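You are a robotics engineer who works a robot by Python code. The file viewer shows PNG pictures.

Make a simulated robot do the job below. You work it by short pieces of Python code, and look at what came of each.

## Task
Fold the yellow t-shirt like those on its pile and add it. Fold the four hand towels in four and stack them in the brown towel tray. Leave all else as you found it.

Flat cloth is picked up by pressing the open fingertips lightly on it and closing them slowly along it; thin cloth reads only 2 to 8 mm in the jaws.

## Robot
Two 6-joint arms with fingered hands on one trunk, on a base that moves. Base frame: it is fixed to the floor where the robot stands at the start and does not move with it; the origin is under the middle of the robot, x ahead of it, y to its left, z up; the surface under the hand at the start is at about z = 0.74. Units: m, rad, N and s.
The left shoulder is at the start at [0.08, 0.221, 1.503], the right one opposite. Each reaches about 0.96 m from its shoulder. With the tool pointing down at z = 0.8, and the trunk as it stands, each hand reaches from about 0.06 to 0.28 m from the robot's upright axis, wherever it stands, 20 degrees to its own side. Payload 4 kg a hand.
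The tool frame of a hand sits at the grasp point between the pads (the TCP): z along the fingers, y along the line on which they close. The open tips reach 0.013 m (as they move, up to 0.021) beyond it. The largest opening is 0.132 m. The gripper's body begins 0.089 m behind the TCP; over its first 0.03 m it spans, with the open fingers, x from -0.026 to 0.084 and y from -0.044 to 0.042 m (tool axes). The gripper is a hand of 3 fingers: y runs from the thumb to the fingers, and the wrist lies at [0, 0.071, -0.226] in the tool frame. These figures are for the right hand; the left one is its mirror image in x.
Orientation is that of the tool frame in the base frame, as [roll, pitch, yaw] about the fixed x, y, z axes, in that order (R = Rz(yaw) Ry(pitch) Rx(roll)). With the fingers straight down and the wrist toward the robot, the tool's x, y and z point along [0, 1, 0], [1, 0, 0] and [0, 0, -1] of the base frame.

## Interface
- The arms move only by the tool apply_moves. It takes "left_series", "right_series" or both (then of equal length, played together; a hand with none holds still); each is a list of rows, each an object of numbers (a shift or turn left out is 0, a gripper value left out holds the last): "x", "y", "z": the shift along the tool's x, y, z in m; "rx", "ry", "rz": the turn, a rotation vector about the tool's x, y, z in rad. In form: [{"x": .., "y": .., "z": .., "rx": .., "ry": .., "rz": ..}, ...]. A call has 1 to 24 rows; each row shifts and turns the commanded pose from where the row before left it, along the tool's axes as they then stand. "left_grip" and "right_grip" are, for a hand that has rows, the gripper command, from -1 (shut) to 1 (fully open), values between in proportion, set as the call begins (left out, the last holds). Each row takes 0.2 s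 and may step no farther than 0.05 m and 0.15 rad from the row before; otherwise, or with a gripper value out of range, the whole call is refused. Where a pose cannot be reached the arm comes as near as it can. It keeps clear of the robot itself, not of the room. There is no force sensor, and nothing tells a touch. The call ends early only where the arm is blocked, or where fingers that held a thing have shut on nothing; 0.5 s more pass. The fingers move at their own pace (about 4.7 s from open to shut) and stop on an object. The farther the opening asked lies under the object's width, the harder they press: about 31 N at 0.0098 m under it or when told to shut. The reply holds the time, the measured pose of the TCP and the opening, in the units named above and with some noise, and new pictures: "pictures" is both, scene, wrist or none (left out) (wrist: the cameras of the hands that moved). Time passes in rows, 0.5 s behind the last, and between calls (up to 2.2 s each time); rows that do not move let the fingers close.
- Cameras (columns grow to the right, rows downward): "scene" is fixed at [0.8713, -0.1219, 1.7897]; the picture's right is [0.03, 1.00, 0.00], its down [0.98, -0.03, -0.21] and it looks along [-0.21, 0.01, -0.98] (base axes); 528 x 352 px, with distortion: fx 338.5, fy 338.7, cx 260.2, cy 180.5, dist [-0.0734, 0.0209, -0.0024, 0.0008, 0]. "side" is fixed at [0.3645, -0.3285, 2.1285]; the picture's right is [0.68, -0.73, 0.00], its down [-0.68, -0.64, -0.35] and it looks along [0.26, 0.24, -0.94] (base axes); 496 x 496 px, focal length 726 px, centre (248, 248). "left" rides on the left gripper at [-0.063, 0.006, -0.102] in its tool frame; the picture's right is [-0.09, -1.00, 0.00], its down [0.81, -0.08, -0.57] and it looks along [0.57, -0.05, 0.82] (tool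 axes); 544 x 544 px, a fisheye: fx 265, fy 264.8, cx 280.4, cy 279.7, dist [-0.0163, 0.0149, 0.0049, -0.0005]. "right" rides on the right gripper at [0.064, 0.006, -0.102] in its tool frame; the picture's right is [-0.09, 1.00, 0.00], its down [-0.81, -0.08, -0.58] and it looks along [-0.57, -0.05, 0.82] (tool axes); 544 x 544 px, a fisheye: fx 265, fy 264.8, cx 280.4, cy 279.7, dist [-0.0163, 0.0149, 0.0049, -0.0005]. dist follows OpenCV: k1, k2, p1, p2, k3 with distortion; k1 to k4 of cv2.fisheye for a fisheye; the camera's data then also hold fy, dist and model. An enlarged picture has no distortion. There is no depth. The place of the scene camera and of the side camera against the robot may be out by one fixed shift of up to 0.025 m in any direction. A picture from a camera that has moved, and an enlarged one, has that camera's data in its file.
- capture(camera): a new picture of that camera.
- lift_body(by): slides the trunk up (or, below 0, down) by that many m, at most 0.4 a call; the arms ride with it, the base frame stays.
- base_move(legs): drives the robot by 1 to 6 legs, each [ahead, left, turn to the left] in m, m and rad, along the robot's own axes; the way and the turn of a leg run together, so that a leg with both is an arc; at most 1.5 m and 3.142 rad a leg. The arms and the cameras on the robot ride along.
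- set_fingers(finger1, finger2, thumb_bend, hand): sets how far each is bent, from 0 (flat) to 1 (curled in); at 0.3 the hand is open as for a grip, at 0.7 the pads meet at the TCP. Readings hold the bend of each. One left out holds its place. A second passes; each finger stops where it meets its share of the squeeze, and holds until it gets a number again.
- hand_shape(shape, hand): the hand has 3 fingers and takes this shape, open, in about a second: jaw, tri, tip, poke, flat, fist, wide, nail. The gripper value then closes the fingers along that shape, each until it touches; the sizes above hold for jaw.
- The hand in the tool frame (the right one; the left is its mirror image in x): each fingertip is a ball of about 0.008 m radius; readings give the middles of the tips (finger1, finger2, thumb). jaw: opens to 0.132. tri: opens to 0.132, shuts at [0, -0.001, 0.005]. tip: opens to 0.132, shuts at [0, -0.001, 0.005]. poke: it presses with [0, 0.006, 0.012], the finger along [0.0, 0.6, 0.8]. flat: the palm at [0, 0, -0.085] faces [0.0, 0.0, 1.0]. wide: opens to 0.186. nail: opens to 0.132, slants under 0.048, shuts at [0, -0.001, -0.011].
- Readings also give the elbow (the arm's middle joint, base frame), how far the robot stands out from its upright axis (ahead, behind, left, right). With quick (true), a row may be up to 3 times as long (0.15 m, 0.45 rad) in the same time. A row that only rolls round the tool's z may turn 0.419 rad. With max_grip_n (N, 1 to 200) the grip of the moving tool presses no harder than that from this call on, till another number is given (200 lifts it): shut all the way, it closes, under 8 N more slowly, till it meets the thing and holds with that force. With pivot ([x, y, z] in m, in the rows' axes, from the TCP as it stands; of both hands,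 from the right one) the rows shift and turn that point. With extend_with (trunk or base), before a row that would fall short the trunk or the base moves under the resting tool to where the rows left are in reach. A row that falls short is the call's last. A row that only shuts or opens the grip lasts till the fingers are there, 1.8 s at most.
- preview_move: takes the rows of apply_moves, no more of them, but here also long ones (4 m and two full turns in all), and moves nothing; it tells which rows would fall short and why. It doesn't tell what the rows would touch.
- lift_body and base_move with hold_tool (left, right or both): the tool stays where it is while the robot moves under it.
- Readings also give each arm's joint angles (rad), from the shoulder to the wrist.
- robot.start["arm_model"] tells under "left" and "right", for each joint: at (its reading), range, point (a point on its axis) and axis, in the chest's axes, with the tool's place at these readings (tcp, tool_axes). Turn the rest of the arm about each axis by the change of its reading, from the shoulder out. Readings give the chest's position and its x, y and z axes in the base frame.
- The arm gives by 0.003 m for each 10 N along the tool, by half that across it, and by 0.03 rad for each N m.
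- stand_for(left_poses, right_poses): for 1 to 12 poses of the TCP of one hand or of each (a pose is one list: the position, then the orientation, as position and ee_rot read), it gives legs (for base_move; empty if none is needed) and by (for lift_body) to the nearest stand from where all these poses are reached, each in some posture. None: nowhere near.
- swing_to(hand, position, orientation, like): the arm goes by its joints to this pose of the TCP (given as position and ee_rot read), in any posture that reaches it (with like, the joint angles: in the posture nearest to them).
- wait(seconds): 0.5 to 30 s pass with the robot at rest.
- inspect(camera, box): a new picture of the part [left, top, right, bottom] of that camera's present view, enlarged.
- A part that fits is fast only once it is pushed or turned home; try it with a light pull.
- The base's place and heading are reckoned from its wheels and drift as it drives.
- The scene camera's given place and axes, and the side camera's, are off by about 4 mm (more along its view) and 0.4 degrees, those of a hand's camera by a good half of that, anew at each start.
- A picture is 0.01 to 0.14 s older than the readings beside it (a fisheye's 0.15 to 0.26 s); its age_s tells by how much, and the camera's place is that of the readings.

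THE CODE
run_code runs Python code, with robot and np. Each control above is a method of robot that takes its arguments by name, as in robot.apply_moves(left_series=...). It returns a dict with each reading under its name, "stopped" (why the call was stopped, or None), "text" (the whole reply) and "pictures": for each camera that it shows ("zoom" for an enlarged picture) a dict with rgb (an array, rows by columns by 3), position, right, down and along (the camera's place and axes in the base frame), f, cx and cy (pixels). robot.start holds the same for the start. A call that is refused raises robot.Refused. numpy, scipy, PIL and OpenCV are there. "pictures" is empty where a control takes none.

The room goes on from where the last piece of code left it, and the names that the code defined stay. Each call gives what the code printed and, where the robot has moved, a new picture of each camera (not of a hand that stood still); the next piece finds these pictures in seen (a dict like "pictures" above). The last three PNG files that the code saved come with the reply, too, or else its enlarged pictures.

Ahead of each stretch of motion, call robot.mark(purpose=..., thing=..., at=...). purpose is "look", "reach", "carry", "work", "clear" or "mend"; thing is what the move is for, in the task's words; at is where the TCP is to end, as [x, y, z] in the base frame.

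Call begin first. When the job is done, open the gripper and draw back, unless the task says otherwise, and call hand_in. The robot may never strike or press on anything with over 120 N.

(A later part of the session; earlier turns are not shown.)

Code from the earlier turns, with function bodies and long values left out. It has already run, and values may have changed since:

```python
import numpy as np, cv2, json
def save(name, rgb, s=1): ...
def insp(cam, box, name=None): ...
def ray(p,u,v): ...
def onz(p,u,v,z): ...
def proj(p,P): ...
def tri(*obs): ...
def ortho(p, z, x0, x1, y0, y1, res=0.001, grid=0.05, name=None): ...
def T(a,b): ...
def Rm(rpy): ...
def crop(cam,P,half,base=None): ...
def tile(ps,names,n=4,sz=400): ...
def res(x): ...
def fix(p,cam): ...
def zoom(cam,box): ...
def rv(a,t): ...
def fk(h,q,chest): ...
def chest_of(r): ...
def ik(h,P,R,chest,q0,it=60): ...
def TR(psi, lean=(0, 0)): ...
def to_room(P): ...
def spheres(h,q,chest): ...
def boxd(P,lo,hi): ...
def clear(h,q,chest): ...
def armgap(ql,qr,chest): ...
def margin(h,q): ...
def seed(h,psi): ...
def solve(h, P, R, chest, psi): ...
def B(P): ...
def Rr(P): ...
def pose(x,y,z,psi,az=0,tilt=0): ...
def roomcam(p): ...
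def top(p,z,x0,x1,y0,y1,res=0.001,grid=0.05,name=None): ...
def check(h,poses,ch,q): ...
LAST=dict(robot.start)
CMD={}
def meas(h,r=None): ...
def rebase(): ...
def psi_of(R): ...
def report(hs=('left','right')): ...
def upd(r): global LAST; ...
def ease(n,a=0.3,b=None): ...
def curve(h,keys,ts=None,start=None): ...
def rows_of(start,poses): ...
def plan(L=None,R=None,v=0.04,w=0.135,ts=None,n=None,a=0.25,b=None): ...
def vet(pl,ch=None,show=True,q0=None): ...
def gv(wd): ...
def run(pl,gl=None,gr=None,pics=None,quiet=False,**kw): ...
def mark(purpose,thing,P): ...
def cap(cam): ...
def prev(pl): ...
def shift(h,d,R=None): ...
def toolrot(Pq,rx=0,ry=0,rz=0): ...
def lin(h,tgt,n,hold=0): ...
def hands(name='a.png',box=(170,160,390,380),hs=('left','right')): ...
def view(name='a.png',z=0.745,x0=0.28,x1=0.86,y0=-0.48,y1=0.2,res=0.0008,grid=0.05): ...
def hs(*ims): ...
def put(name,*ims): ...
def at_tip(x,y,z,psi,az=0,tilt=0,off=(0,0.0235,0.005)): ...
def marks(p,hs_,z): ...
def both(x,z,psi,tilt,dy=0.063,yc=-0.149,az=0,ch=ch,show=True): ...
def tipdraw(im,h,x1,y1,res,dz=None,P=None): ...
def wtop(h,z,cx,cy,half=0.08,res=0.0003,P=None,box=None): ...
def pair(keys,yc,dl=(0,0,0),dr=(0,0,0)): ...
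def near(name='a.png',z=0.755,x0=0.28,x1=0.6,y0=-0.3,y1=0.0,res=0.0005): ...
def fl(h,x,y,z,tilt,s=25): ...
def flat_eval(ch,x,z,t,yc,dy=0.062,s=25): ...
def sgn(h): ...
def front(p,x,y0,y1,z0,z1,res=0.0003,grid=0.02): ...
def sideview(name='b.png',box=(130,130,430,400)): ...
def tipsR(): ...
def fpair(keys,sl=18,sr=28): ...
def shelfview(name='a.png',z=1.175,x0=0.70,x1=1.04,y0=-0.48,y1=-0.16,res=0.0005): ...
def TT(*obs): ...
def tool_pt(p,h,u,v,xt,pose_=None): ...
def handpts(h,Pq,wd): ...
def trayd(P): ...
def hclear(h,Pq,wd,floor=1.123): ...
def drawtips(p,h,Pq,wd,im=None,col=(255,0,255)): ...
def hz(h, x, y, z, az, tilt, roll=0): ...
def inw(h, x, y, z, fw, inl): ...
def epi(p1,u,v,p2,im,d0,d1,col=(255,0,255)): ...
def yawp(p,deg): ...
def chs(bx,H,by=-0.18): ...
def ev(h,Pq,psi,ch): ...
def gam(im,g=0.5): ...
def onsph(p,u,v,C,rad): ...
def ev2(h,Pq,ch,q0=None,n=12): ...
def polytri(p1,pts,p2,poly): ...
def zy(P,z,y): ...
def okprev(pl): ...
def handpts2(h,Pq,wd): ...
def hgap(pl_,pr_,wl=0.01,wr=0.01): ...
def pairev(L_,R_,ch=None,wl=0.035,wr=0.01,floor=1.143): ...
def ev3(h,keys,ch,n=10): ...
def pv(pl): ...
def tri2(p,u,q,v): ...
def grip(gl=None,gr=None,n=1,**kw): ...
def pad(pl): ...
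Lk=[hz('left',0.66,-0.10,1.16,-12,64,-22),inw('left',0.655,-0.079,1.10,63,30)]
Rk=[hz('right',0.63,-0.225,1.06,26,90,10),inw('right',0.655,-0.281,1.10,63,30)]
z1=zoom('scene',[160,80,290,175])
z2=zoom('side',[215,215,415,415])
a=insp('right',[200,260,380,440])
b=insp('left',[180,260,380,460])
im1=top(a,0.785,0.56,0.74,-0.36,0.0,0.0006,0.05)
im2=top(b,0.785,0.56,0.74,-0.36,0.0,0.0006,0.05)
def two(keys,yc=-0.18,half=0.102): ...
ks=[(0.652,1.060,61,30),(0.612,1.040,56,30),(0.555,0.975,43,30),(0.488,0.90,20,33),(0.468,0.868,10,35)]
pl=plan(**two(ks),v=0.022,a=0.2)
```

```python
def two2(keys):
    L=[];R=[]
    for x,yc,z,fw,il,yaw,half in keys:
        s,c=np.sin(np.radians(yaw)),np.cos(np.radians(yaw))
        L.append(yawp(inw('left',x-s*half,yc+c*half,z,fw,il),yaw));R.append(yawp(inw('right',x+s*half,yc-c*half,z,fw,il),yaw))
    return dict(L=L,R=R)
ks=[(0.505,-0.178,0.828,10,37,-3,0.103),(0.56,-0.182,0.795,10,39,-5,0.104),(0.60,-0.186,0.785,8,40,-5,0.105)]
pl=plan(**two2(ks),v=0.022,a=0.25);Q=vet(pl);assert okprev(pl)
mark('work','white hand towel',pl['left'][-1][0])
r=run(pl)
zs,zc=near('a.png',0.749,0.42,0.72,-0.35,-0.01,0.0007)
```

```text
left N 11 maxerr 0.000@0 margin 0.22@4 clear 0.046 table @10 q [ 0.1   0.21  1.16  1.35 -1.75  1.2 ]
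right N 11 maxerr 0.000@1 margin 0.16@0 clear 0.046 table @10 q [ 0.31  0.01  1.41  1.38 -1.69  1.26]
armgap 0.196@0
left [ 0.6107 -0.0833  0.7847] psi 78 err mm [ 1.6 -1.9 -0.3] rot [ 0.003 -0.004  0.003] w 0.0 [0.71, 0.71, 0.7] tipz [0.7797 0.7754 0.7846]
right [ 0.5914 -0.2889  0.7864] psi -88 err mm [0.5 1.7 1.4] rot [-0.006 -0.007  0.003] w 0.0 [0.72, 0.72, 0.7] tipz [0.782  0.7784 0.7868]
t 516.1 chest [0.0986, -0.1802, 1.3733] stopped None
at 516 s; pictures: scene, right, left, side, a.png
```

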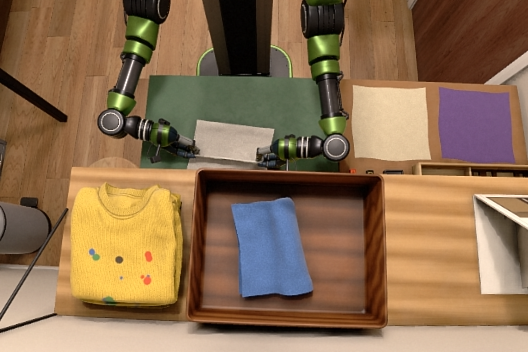

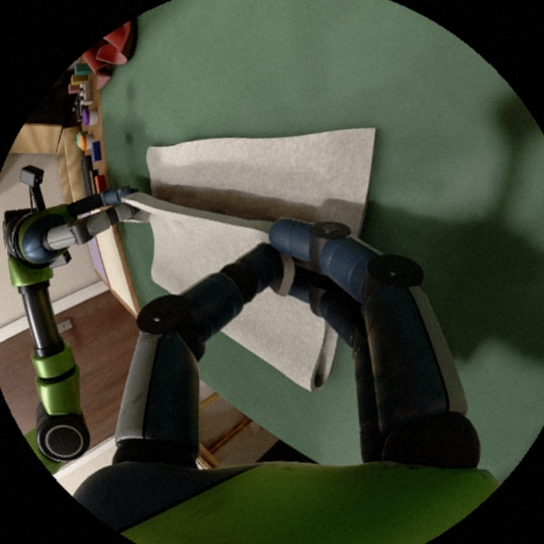

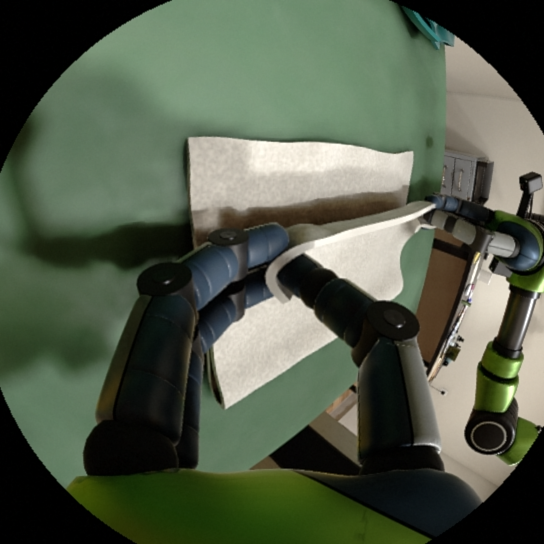

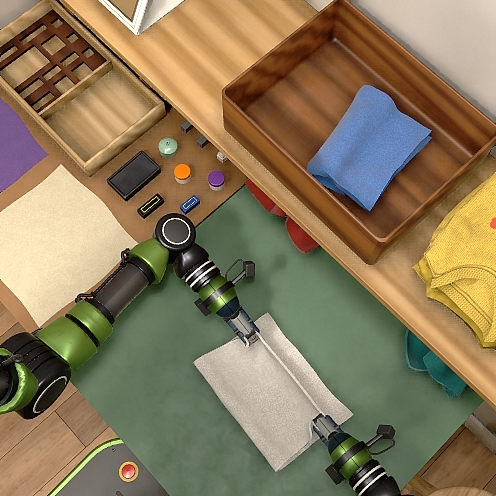

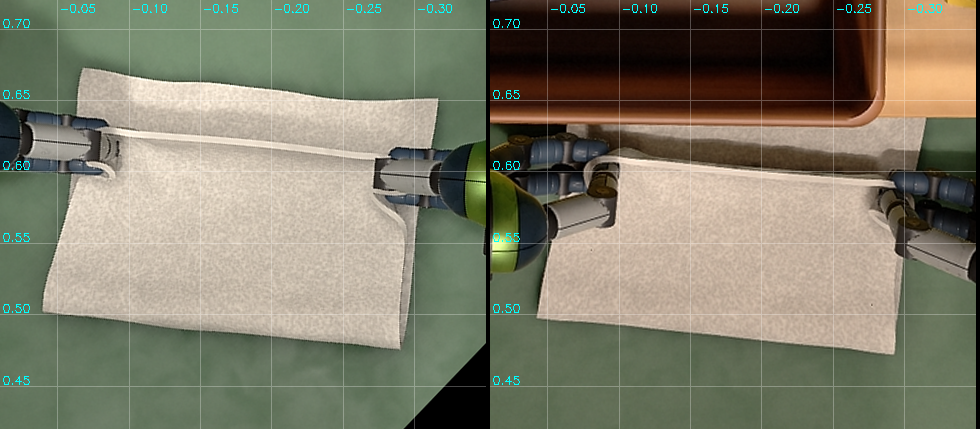

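```python
ks=[(0.649,-0.1925,0.774,6,40,-5,0.1055)]
pl=plan(**two2(ks),v=0.015,a=0.3);Q=vet(pl);assert okprev(pl)
mark('work','white hand towel',pl['left'][-1][0])
r=run(pl)
zs,zc=near('a.png',0.749,0.44,0.72,-0.35,-0.01,0.0007)
put('b.png',wtop('left',0.747,0.655,-0.075,0.06,0.00025),wtop('right',0.747,0.635,-0.305,0.06,0.00025))
```

```text
left N 5 maxerr 0.000@4 margin 0.26@0 clear 0.035 table @4 q [ 0.07  0.4   0.85  1.34 -1.7   1.12]
right N 5 maxerr 0.000@4 margin 0.32@0 clear 0.035 table @4 q [ 0.3   0.17  1.18  1.37 -1.67  1.23]
armgap 0.213@0
left [ 0.659  -0.0894  0.7741] psi 80 err mm [ 0.8 -2.   0.1] rot [-0.004 -0.002 -0.002] w 0.0 [0.71, 0.71, 0.7] tipz [0.7686 0.7652 0.774 ]
right [ 0.6398 -0.2963  0.7754] psi -90 err mm [0.  1.3 1.4] rot [ 0.001 -0.002  0.004] w 0.0 [0.72, 0.72, 0.7] tipz [0.7705 0.7679 0.7758]
t 517.7 chest [0.0993, -0.1803, 1.3733] stopped None
at 518 s; pictures: scene, right, left, side, a.png, b.png
```

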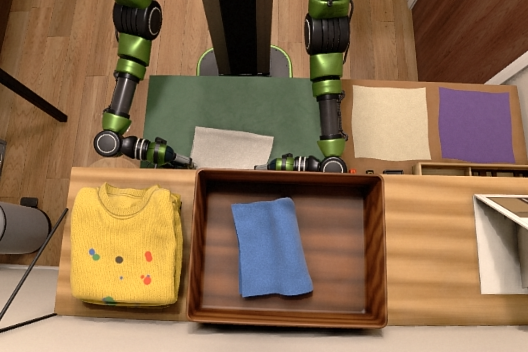

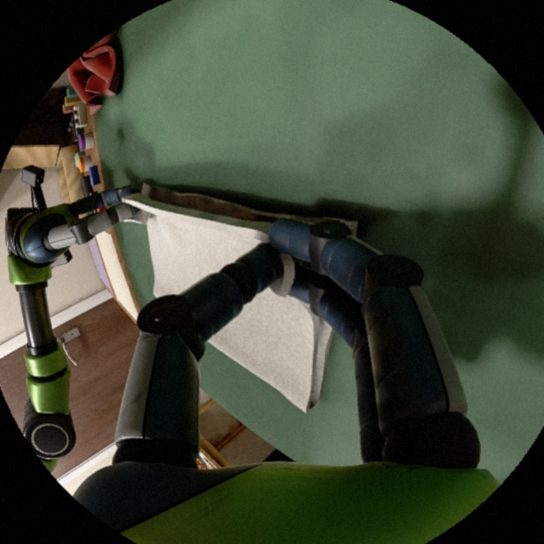

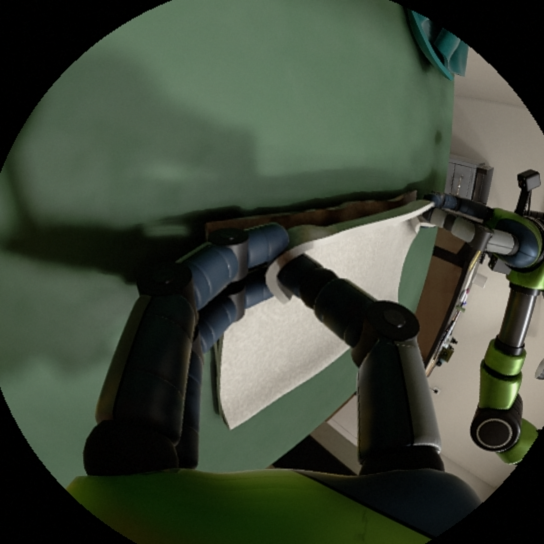

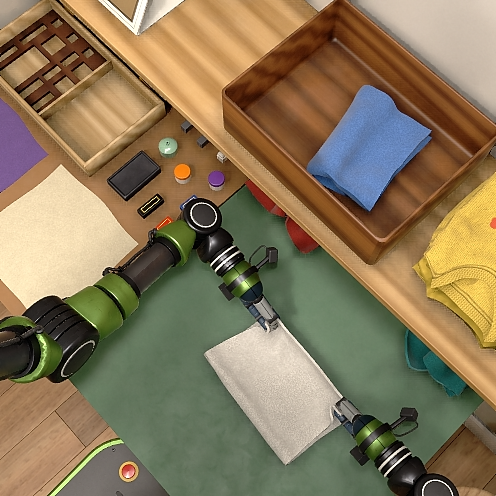

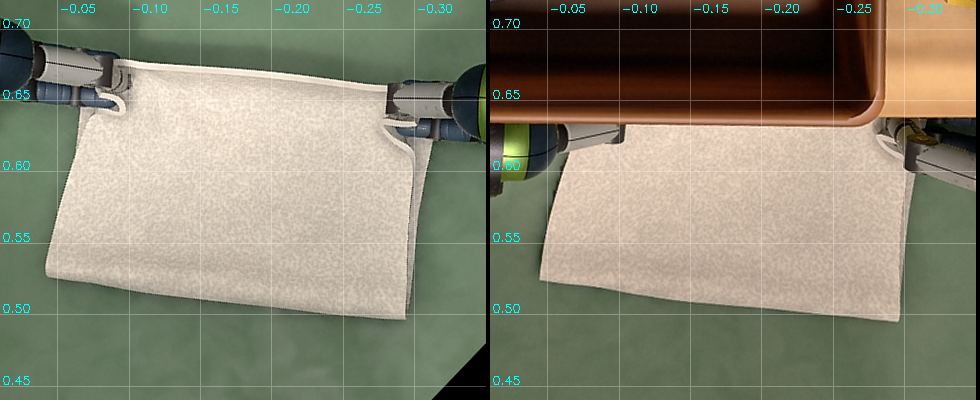

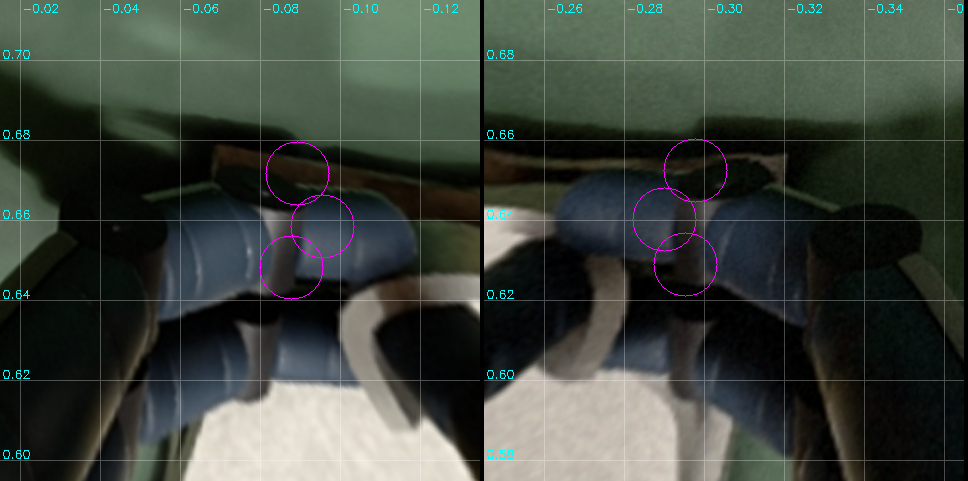

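```python
ks=[(0.646,-0.1925,0.772,6,40,-5,0.107),(0.646,-0.1925,0.772,6,40,-5,0.110),(0.644,-0.1925,0.776,6,40,-5,0.135),(0.635,-0.1925,0.80,6,38,-5,0.155)]
k=two2(ks)
pl={'left':[k['L'][0]]*2+[k['L'][1]]*2+curve('left',k['L'][2:],start=k['L'][1])(ease(5,0.3)),'right':[k['R'][0]]*2+[k['R'][1]]*2+curve('right',k['R'][2:],start=k['R'][1])(ease(5,0.3))}
vet(pl);assert okprev(pl)
mark('clear','white hand towel',pl['left'][-1][0])
r=run(pl,gl=0.028,gr=0.028)
zs,zc=near('a.png',0.749,0.44,0.72,-0.35,-0.01,0.0007)
```

```text
left N 9 maxerr 0.000@8 margin 0.20@8 clear 0.033 table @2 q [ 0.17  0.34  1.05  1.31 -1.8   1.22]
right N 9 maxerr 0.000@0 margin 0.22@8 clear 0.033 table @2 q [ 0.41  0.13  1.33  1.33 -1.79  1.31]
armgap 0.217@0
left [ 0.65   -0.0393  0.7991] psi 80 err mm [ 1.5 -1.2 -0.9] rot [-0.002 -0.004  0.006] w 0.0296 [0.61, 0.62, 0.61] tipz [0.7833 0.78   0.809 ]
right [ 0.6218 -0.3463  0.8016] psi -90 err mm [0.3 0.7 1.6] rot [ 0.003 -0.005  0.006] w 0.0285 [0.61, 0.61, 0.61] tipz [0.7851 0.7829 0.8118]
t 520.0 chest [0.099, -0.1803, 1.3733] stopped None
at 520 s; pictures: scene, right, left, side, a.png
```

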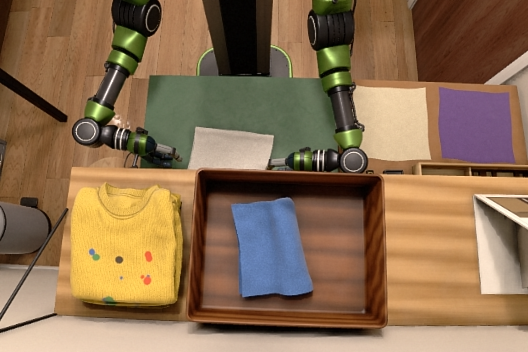

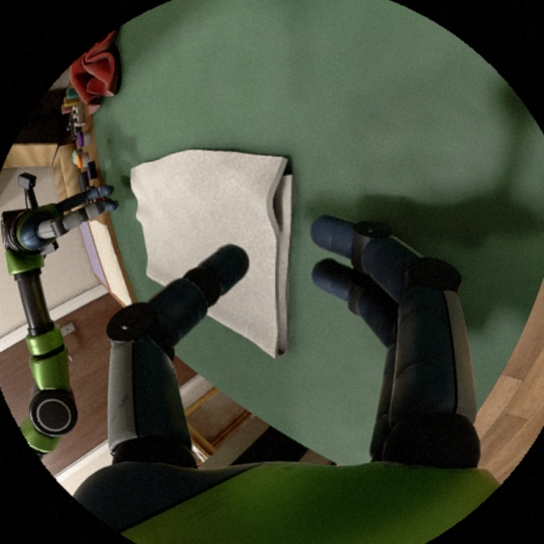

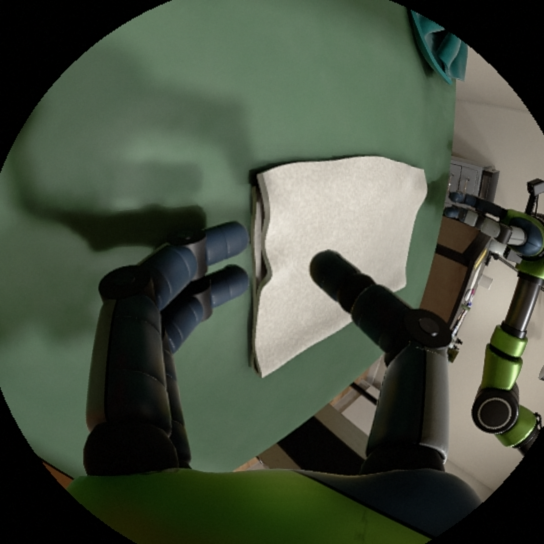

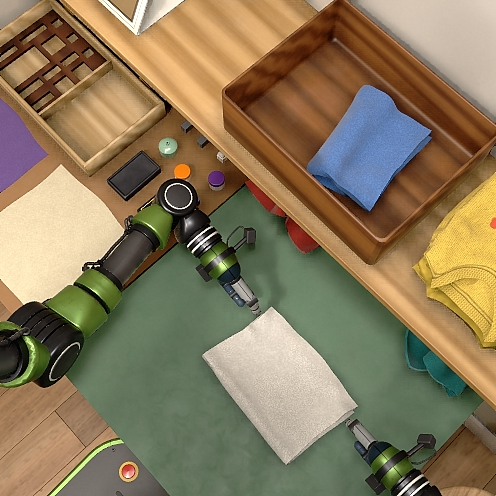

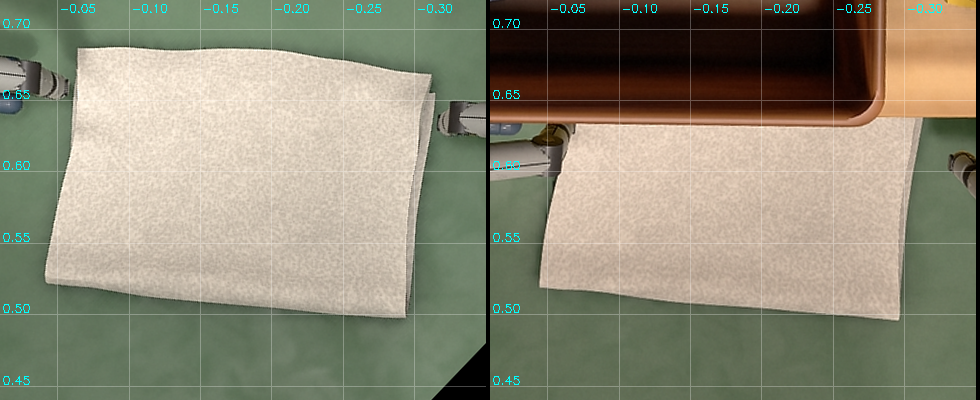

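```python
print(LAST['left_fingertips'],LAST['left_width'])
def pair(x,y,z,yaw,fl_,il,fr,ir,s=0.10):
    c,sn=np.cos(np.radians(yaw)),np.sin(np.radians(yaw))
    return (yawp(inw('left',x+c*s/2,y+sn*s/2,z,fl_,il),yaw),yawp(inw('right',x-c*s/2,y-sn*s/2,z,fr,ir),yaw))
ch=chest_of(LAST)
tests=[(0.593,-0.178,0.80,-6,8,25,18,25),(0.57,-0.17,0.92,-3,10,35,15,35),(0.565,-0.15,1.08,5,12,45,12,45),(0.575,-0.13,1.25,8,12,52,10,50),(0.62,-0.12,1.37,8,12,55,12,52),(0.72,-0.11,1.39,8,12,52,15,45),(0.84,-0.11,1.385,8,12,52,18,38),(0.878,-0.105,1.29,8,12,50,18,32),(0.874,-0.05,1.22,8,12,45,18,25),(0.866,0.0,1.19,8,12,40,18,15)]
for t in tests:
    L_,R_=pair(*t);print(t,end=' ');pairev(L_,R_,ch,wl=0.01,wr=0.01,floor=1.152)
```

```text
[[-0.0118, 0.0216, 0.0049], [0.0118, 0.0227, 0.005], [0.0002, -0.022, 0.0045]] 0.0296
(0.593, -0.178, 0.8, -6, 8, 25, 18, 25) L e0.000 m0.55 c0.074 {'tray': 0.0199, 'floor': -0.3716} | R e0.000 m0.74 c0.073 {'tray': 0.1553, 'floor': -0.3732} | hgap 0.046 armgap 0.048 [ 1.3   1.14 -1.46  1.44] [ 1.83  1.11 -1.14  1.44]
(0.57, -0.17, 0.92, -3, 10, 35, 15, 35) L e0.000 m0.44 c0.078 {'tray': 0.0461, 'floor': -0.2535} | R e0.000 m0.46 c0.163 {'tray': 0.1702, 'floor': -0.2543} | hgap 0.048 armgap 0.062 [ 1.68  1.3  -1.57  1.67] [ 2.1   1.25 -1.4   1.64]
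(0.565, -0.15, 1.08, 5, 12, 45, 12, 45) L e0.000 m0.45 c0.058 {'tray': 0.0623, 'floor': -0.0949} | R e0.000 m0.28 c0.137 {'tray': 0.1558, 'floor': -0.0949} | hgap 0.059 armgap 0.076 [ 2.03  1.45 -1.56  2.01] [ 2.28  1.5  -1.62  2.05]
(0.575, -0.13, 1.25, 8, 12, 52, 10, 50) L e0.000 m0.42 c0.105 {'tray': 0.0968, 'floor': 0.0736} | R e0.000 m0.22 c0.161 {'tray': 0.1636, 'floor': 0.0749} | hgap 0.062 armgap 0.080 [ 2.15  1.56 -1.53  2.4 ] [ 2.34  1.61 -1.59  2.56]
(0.62, -0.12, 1.37, 8, 12, 55, 12, 52) L e0.000 m0.45 c0.142 {'tray': 0.1386, 'floor': 0.1921} | R e0.000 m0.28 c0.155 {'tray': 0.1951, 'floor': 0.1936} | hgap 0.061 armgap 0.085 [ 1.97  1.61 -1.49  2.55] [ 2.18  1.62 -1.54  2.72]
(0.72, -0.11, 1.39, 8, 12, 52, 15, 45) L e0.000 m0.47 c0.092 {'tray': 0.1417, 'floor': 0.2136} | R e0.000 m0.36 c0.142 {'tray': 0.1585, 'floor': 0.2146} | hgap 0.061 armgap 0.082 [ 1.57  1.57 -1.53  2.36] [ 1.83  1.53 -1.64  2.53]
(0.84, -0.11, 1.385, 8, 12, 52, 18, 38) L e0.000 m0.49 c0.060 {'tray': 0.1589, 'floor': 0.2086} | R e0.000 m0.31 c0.139 {'tray': 0.1418, 'floor': 0.2099} | hgap 0.061 armgap 0.082 [ 0.89  1.58 -1.52  1.97] [ 1.37  1.41 -1.7   2.2 ]
(0.878, -0.105, 1.29, 8, 12, 50, 18, 32) L e0.000 m0.48 c0.022 {'tray': 0.0647, 'floor': 0.1146} | R e0.000 m0.31 c0.076 {'tray': 0.061, 'floor': 0.1157} | hgap 0.062 armgap 0.078 [ 0.56  1.56 -1.52  1.66] [ 1.27  1.28 -1.7   2.01]
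(0.874, -0.05, 1.22, 8, 12, 45, 18, 25) L e0.000 m0.42 c0.027 {'tray': 0.043, 'floor': 0.0451} | R e0.000 m0.38 c0.050 {'tray': 0.0525, 'floor': 0.0468} | hgap 0.055 armgap 0.068 [ 0.56  1.49 -1.59  1.59] [ 1.27  1.08 -1.63  1.96]
(0.866, 0.0, 1.19, 8, 12, 40, 18, 15) L e0.000 m0.36 c0.022 {'tray': 0.0243, 'floor': 0.0156} | R e0.000 m0.41 c0.030 {'tray': 0.0354, 'floor': 0.0185} | hgap 0.049 armgap 0.058 [ 0.59  1.41 -1.64  1.57] [ 1.23  0.84 -1.59  1.98]
at 520 s; pictures: none, as the robot has not moved
```

```python
def vp(h,x,y,z,yaw,fw=0,rx=-0.015):
    return toolrot(yawp(inw(h,x,y,z,fw,0),yaw),rx=rx)
G=vp('right',0.541,-0.172,0.7552,-6,1.0)
Rk=[yawp(inw('right',0.58,-0.27,0.815,4,22),-6),vp('right',0.543,-0.178,0.79,-6,1.0),G]
pl=plan(R=Rk,v=0.035,a=0.25,b=0.45);vet(pl);assert okprev(pl)
print(min(hgap(CMD['left'],b_,0.03,0.05) for b_ in pl['right']), np.round([Rr(p[0]) for p in pl['right']],3)[-5:])
mark('reach','white hand towel',G[0])
r=run(pl,gr=0.05)
a=insp('right',[170,150,390,370]);put('a.png',gam(a['rgb'],0.7));print(LAST['right_fingertips'])
```

```text
right N 11 maxerr 0.000@5 margin 0.23@0 clear 0.047 table @10 q [-0.37 -0.04  1.67  0.6  -1.29  2.03]
armgap 0.121@10
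0.097 [[ 0.546 -0.187  0.798]
 [ 0.543 -0.178  0.789]
 [ 0.542 -0.174  0.773]
 [ 0.541 -0.172  0.76 ]
 [ 0.541 -0.172  0.755]]
right [ 0.5411 -0.171   0.7592] psi -96 err mm [0.1 1.  4. ] rot [-0.003 -0.005  0.007] w 0.0506 [0.54, 0.54, 0.55] tipz [0.7547 0.7544 0.7543]
t 522.7 chest [0.0981, -0.1797, 1.3735] stopped None
[[0.0121, 0.0341, 0.0054], [-0.0123, 0.0336, 0.0051], [-0.0003, -0.0336, 0.0043]]
at 523 s; pictures: scene, right, side, a.png
```

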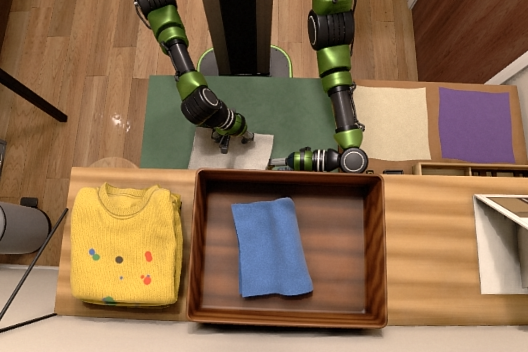

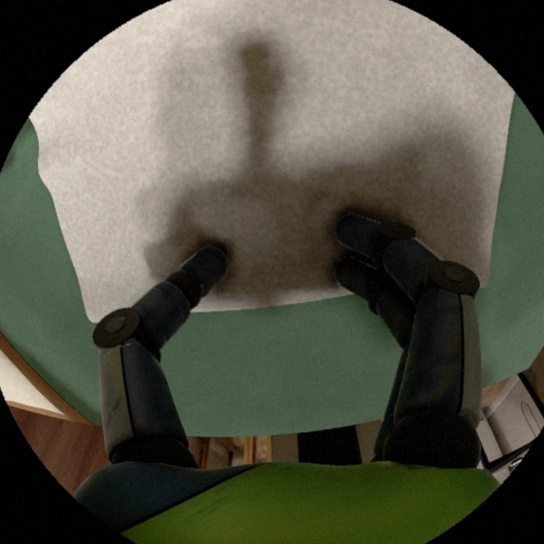

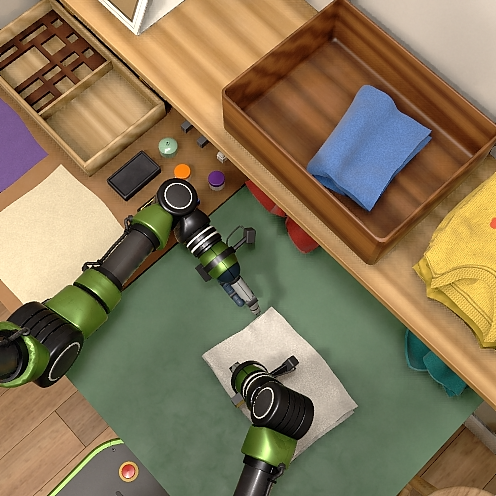

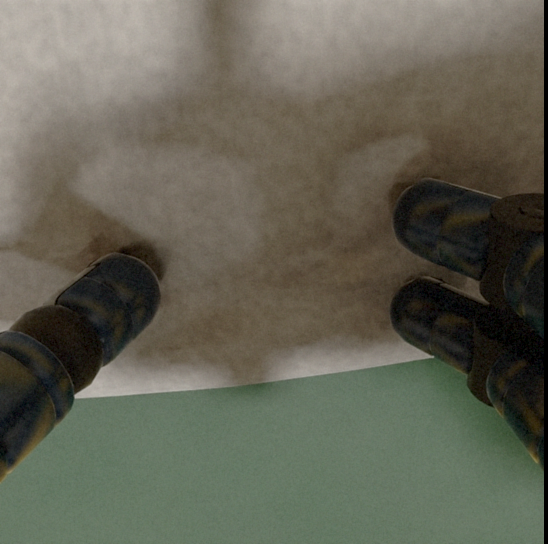

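```python
mark('work','white hand towel',G[0])
r=grip(gr=0.0,n=2)
a=insp('right',[150,120,410,380]);b=insp('left',[220,130,460,370]);put('a.png',gam(a['rgb'],0.7),gam(b['rgb'],0.8))
```

```text
right [ 0.5417 -0.1704  0.759 ] psi -96 err mm [0.7 1.6 3.8] rot [-0.001 -0.005  0.007] w 0.0097 [0.69, 0.68, 0.68] tipz [0.7543 0.7549 0.7562]
t 525.5 chest [0.0986, -0.1795, 1.3733] stopped None
at 526 s; pictures: scene, right, side, a.png
```

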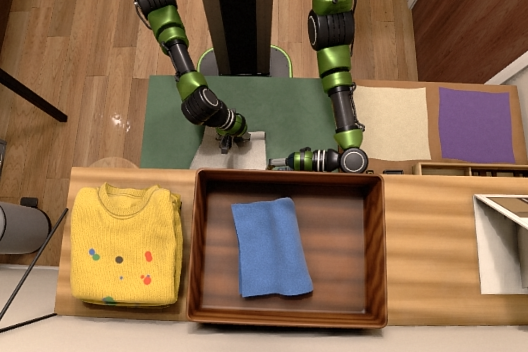

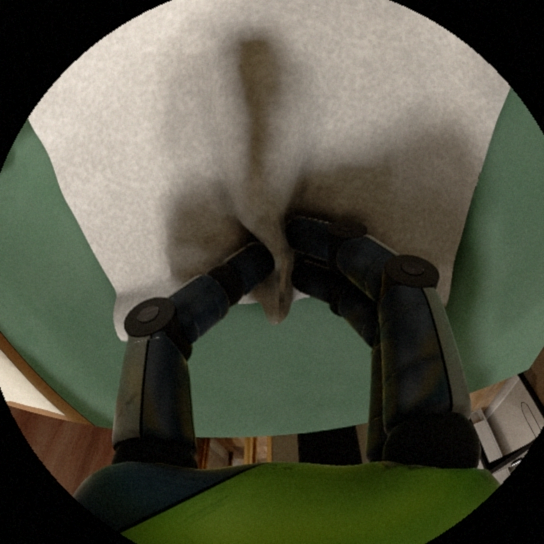

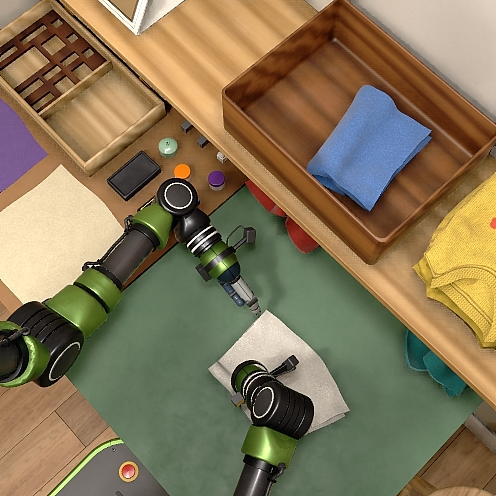

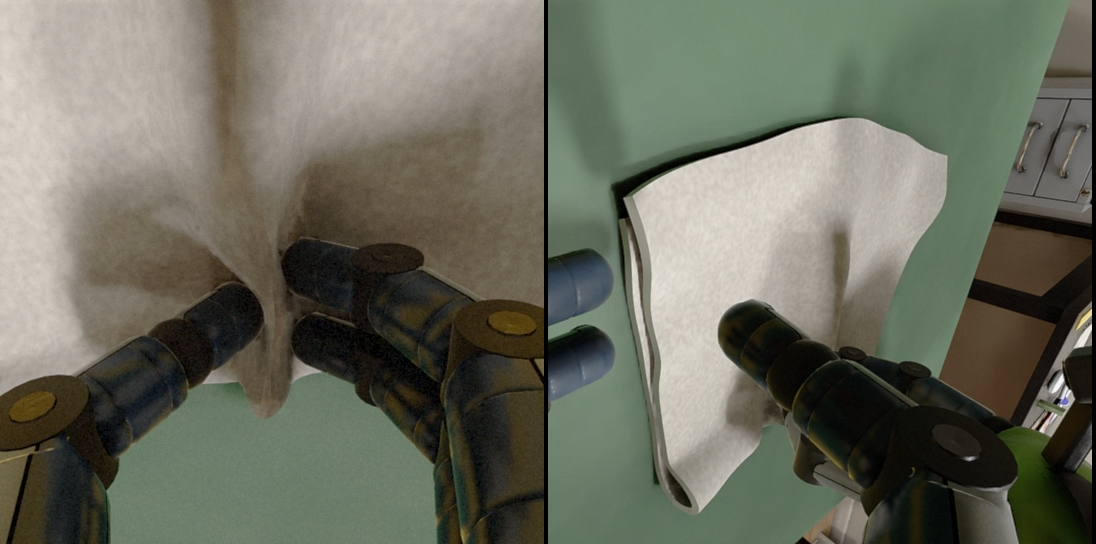

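```python
Rk=[yawp(inw('right',0.537,-0.171,0.785,8,6),-6),yawp(inw('right',0.528,-0.170,0.815,17,20),-6)]
Lk=[yawp(inw('left',0.64,-0.075,0.85,8,34),-6),yawp(inw('left',0.628,-0.160,0.872,8,24),-6)]
pl=plan(L=Lk,R=Rk,ts=[1,2],v=0.022,a=0.3);vet(pl);assert okprev(pl)
print([hgap(a_,b_,0.045,0.01) for a_,b_ in zip(pl['left'],pl['right'])])
mark('work','white hand towel',Rk[-1][0])
r=run(pl,gl=0.045)
a=cap('right');b=cap('left');zs,zc=near('a.png',0.78,0.44,0.72,-0.35,-0.01,0.0007)
```

```text
left N 12 maxerr 0.000@1 margin 0.20@1 clear 0.065 shelf @8 q [-0.17  0.19  1.59  1.11 -1.59  1.64]
right N 12 maxerr 0.000@2 margin 0.63@11 clear 0.047 table @0 q [-0.25 -0.28  1.94  0.96 -1.12  1.61]
armgap 0.046@11
[0.098, 0.098, 0.097, 0.093, 0.085, 0.077, 0.069, 0.058, 0.046, 0.038, 0.034, 0.033]
left [ 0.6295 -0.1609  0.8723] psi 81 err mm [ 1.5 -0.9  0.3] rot [-0.005 -0.002  0.004] w 0.0463 [0.57, 0.57, 0.56] tipz [0.857  0.8541 0.8815]
right [ 0.5279 -0.169   0.817 ] psi -90 err mm [-0.1  1.   2. ] rot [-0.002 -0.003  0.004] w 0.0093 [0.7, 0.7, 0.68] tipz [0.814  0.8073 0.8184]
t 528.4 chest [0.0983, -0.1803, 1.3733] stopped None
at 528 s; pictures: scene, right, left, side, a.png
```

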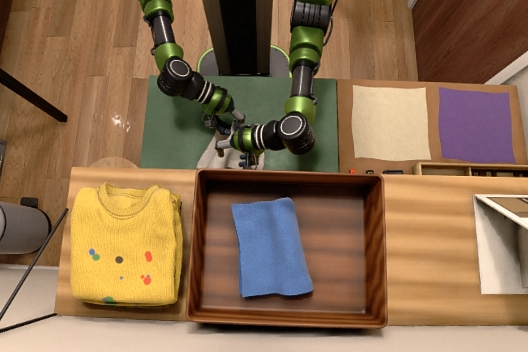

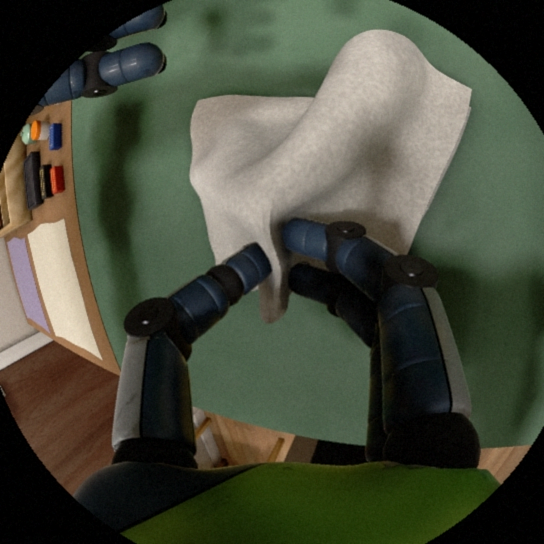

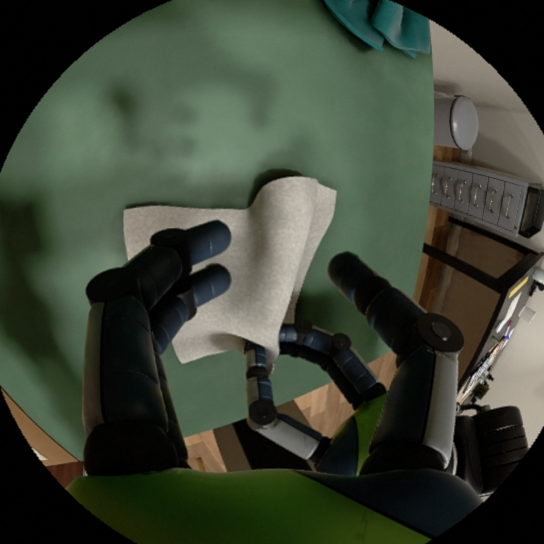

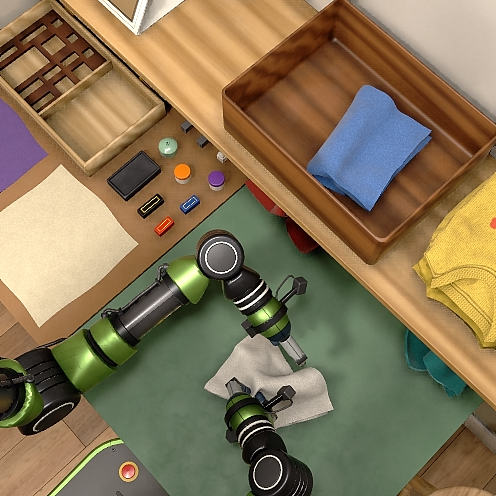

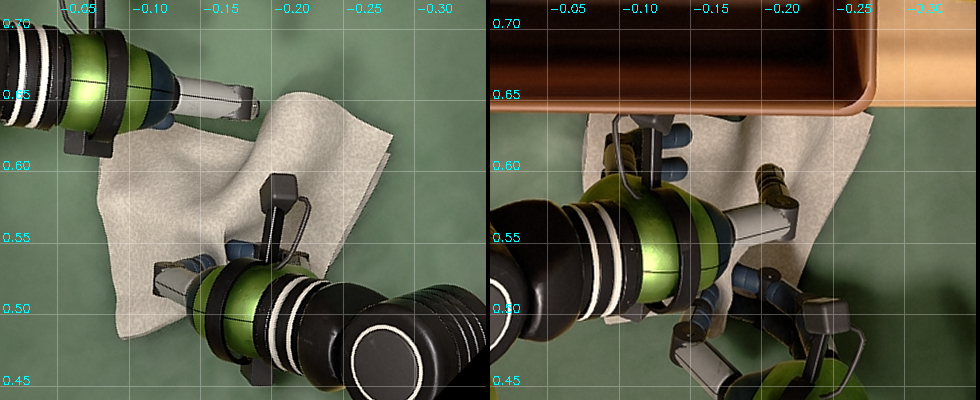

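```python
a=insp('right',[170,15,490,335]);b=insp('left',[105,140,355,390]);put('a.png',gam(a['rgb'],0.7),gam(b['rgb'],0.7))
put('b.png',top(b,0.747,0.46,0.70,-0.33,-0.03,0.0006,0.02),top(a,0.747,0.46,0.70,-0.33,-0.03,0.0006,0.02))
```

```text
at 528 s; pictures: a.png, b.png
```

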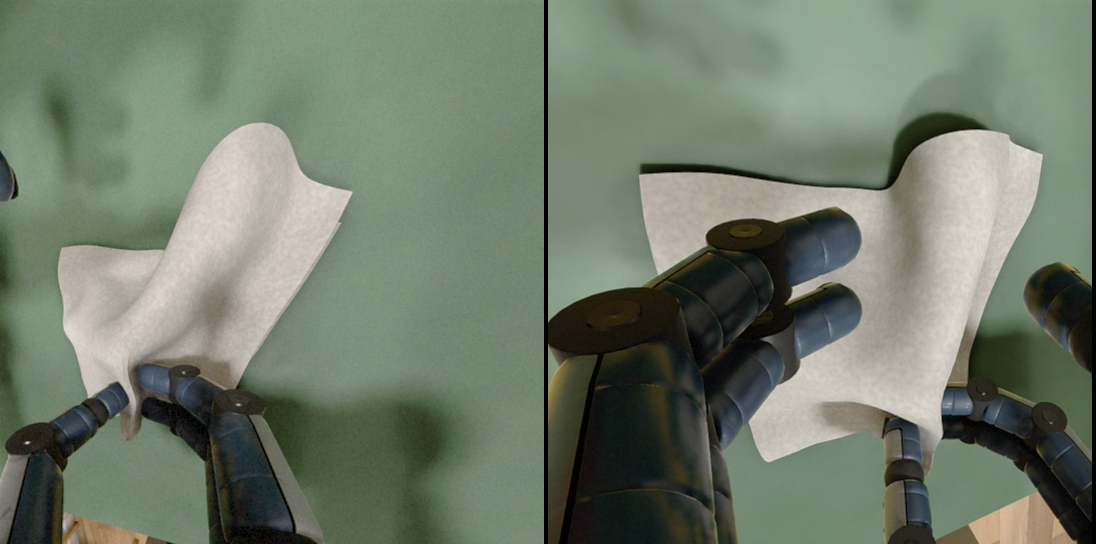

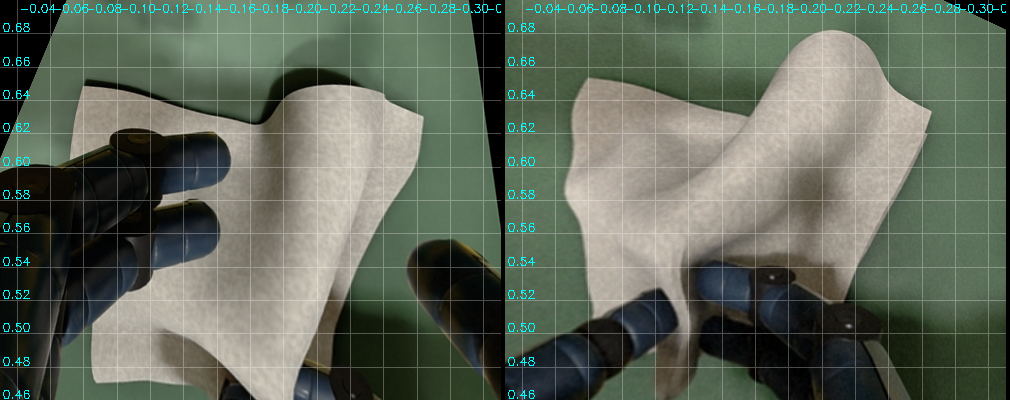

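```python
ch=chest_of(LAST)
for fw,il in[(17,20),(22,15),(25,20),(28,10),(30,25),(20,30)]:
    R_=yawp(inw('right',0.538,-0.171,0.769,fw,il),-6);L_=vp('left',0.640,-0.185,0.756,-6,0)
    print(fw,il,end=' ');pairev(L_,R_,ch,wl=0.05,wr=0.01,floor=0.7466)
```

```text
17 20 L e0.000 m0.62 c0.047 {'tray': 0.0157, 'floor': -0.0041} | R e0.000 m0.79 c0.046 {'tray': 0.1564, 'floor': 0.0021} | hgap 0.015 armgap 0.018 [ 1.18  0.67 -1.39  1.73] [ 1.77  1.02 -1.06  1.49]
22 15 L e0.000 m0.62 c0.047 {'tray': 0.0157, 'floor': -0.0041} | R e0.000 m0.75 c0.048 {'tray': 0.1647, 'floor': 0.0023} | hgap 0.017 armgap 0.022 [ 1.18  0.67 -1.39  1.73] [ 1.81  0.88 -0.94  1.53]
25 20 L e0.000 m0.62 c0.047 {'tray': 0.0157, 'floor': -0.0041} | R e0.000 m0.78 c0.043 {'tray': 0.1717, 'floor': 0.001} | hgap 0.026 armgap 0.031 [ 1.18  0.67 -1.39  1.73] [ 1.79  1.04 -0.94  1.34]
28 10 L e0.000 m0.62 c0.047 {'tray': 0.0157, 'floor': -0.0041} | R e0.000 m0.73 c0.048 {'tray': 0.176, 'floor': 0.0024} | hgap 0.025 armgap 0.032 [ 1.18  0.67 -1.39  1.73] [ 1.84  0.72 -0.8   1.61]
30 25 L e0.000 m0.62 c0.047 {'tray': 0.0157, 'floor': -0.0041} | R e0.000 m0.82 c0.038 {'tray': 0.1818, 'floor': -0.0003} | hgap 0.038 armgap 0.043 [ 1.18  0.67 -1.39  1.73] [ 1.75  1.21 -0.95  1.1 ]
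20 30 L e0.000 m0.62 c0.047 {'tray': 0.0157, 'floor': -0.0041} | R e0.000 m0.87 c0.037 {'tray': 0.1649, 'floor': 0.0001} | hgap 0.03 armgap 0.028 [ 1.18  0.67 -1.39  1.73] [ 1.69  1.27 -1.13  1.21]
at 528 s; pictures: none, as the robot has not moved
```

```python
Rk=[yawp(inw('right',0.539,-0.170,0.768,24,12),-6)]
Lk=[vp('left',0.638,-0.188,0.815,-6,1)]
pl=plan(L=Lk,R=Rk,v=0.014,a=0.3);vet(pl);assert okprev(pl)
print([hgap(a_,b_,0.05,0.01) for a_,b_ in zip(pl['left'],pl['right'])])
mark('reach','white hand towel',Lk[-1][0])
r=run(pl,gl=0.05)
a=cap('right');b=cap('left')
put('b.png',tipdraw(top(b,0.749,0.46,0.72,-0.33,-0.03,0.0006,0.02),'left',0.72,-0.03,0.0006),top(a,0.749,0.46,0.72,-0.33,-0.03,0.0006,0.02))
zs,zc=near('a.png',0.75,0.44,0.72,-0.35,-0.01,0.0007)
```

```text
left N 7 maxerr 0.000@0 margin 0.42@0 clear 0.054 shelf @6 q [-0.4   0.33  1.39  0.66 -1.52  1.84]
right N 7 maxerr 0.000@0 margin 0.64@0 clear 0.048 table @6 q [-0.38 -0.28  1.82  0.79 -0.89  1.59]
armgap 0.024@5
[0.032, 0.03, 0.033, 0.034, 0.032, 0.029, 0.028]
left [ 0.6394 -0.1891  0.8152] psi 84 err mm [ 1.4 -1.1  0.2] rot [ 0.003  0.    -0.001] w 0.0506 [0.55, 0.55, 0.55] tipz [0.8107 0.8106 0.8106]
right [ 0.5388 -0.1696  0.771 ] psi -91 err mm [-0.2  0.4  3. ] rot [ 0.001 -0.     0.002] w 0.0092 [0.69, 0.7, 0.68] tipz [0.7696 0.7613 0.7708]
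t 530.4 chest [0.0979, -0.1805, 1.3734] stopped None
at 530 s; pictures: scene, right, left, side, b.png, a.png
```

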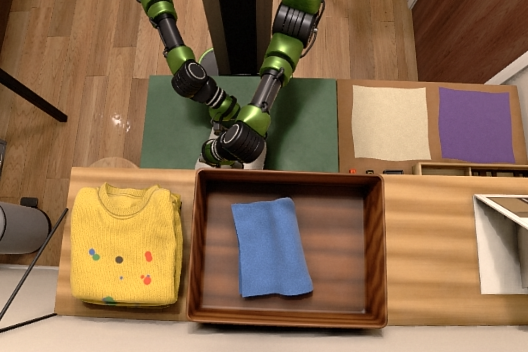

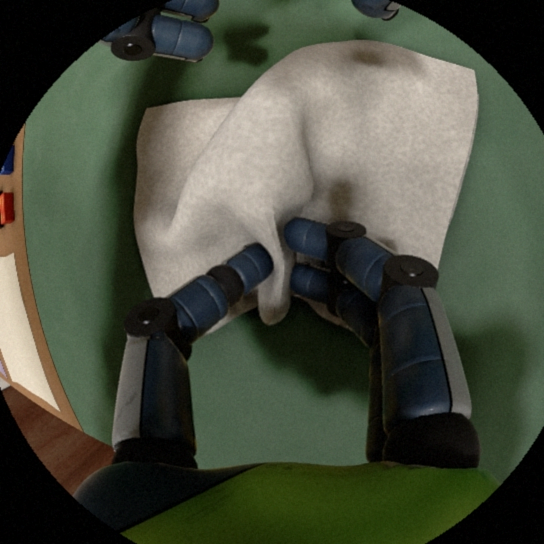

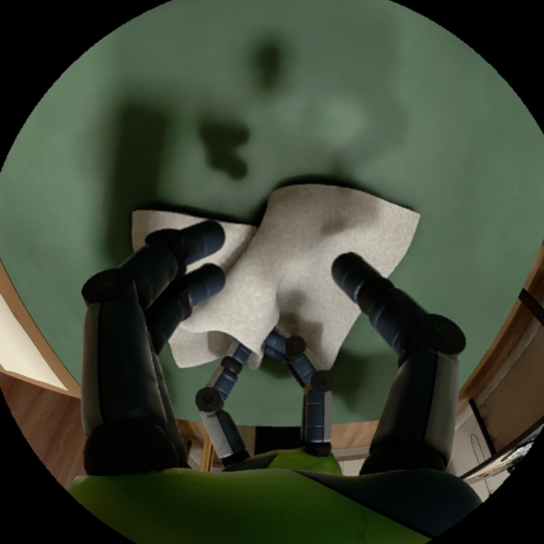

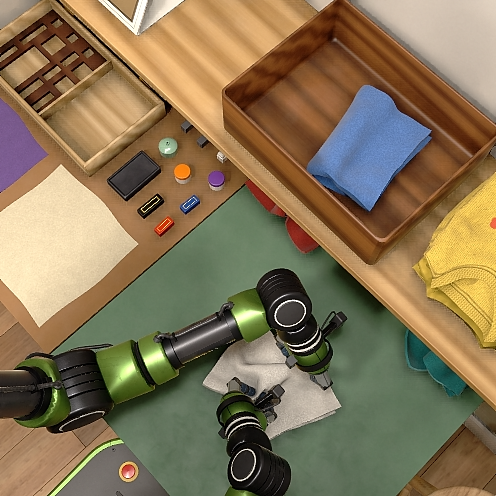

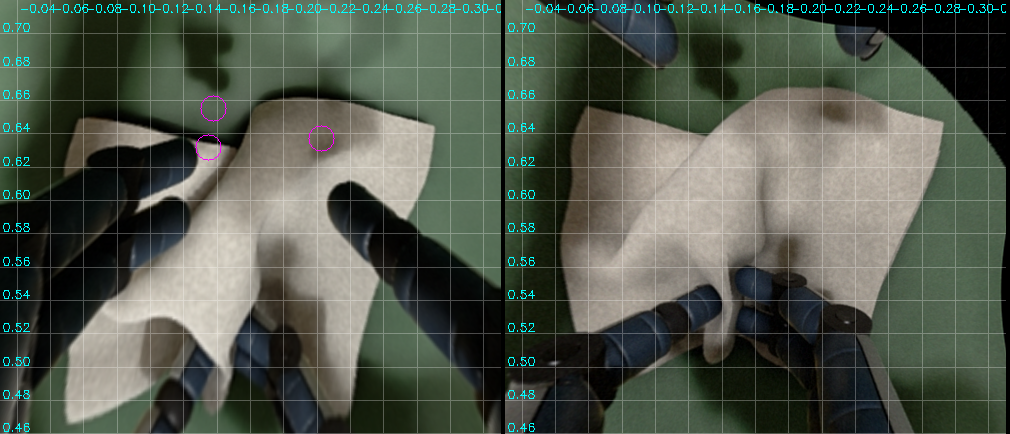

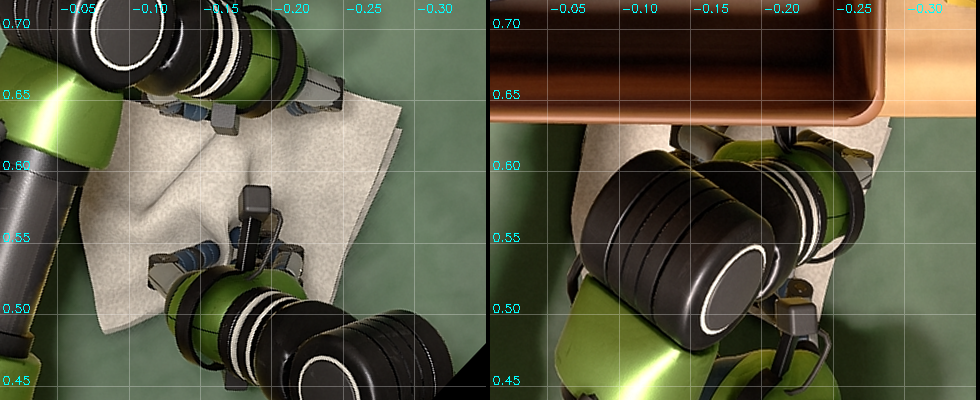

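```python
Rk=[yawp(inw('right',0.516,-0.184,0.771,22,12),-6)]
Lk=[vp('left',0.622,-0.186,0.806,2,1)]
pl=plan(L=Lk,R=Rk,v=0.01,a=0.3);vet(pl);assert okprev(pl)
print([hgap(a_,b_,0.05,0.01) for a_,b_ in zip(pl['left'],pl['right'])])
mark('work','white hand towel',Rk[-1][0])
r=run(pl)
a=cap('right');b=cap('left')
put('b.png',tipdraw(top(b,0.749,0.46,0.72,-0.33,-0.03,0.0006,0.02),'left',0.72,-0.03,0.0006),top(a,0.749,0.46,0.72,-0.33,-0.03,0.0006,0.02))
```

```text
left N 4 maxerr 0.000@3 margin 0.50@0 clear 0.058 shelf @0 q [-0.41  0.26  1.46  0.62 -1.43  1.96]
right N 4 maxerr 0.000@2 margin 0.68@3 clear 0.048 table @0 q [-0.35 -0.33  1.88  0.8  -0.93  1.6 ]
armgap 0.024@0
[0.028, 0.027, 0.027, 0.027]
left [ 0.6237 -0.1876  0.806 ] psi 92 err mm [ 1.7 -1.6  0. ] rot [0.003 0.002 0.003] w 0.0506 [0.55, 0.55, 0.55] tipz [0.8015 0.8014 0.8014]
right [ 0.5162 -0.1833  0.773 ] psi -91 err mm [0.2 0.7 2. ] rot [-0.004 -0.001  0.002] w 0.0092 [0.69, 0.7, 0.68] tipz [0.7721 0.7637 0.7727]
t 531.8 chest [0.0982, -0.1805, 1.3733] stopped None
at 532 s; pictures: scene, right, left, side, b.png
```

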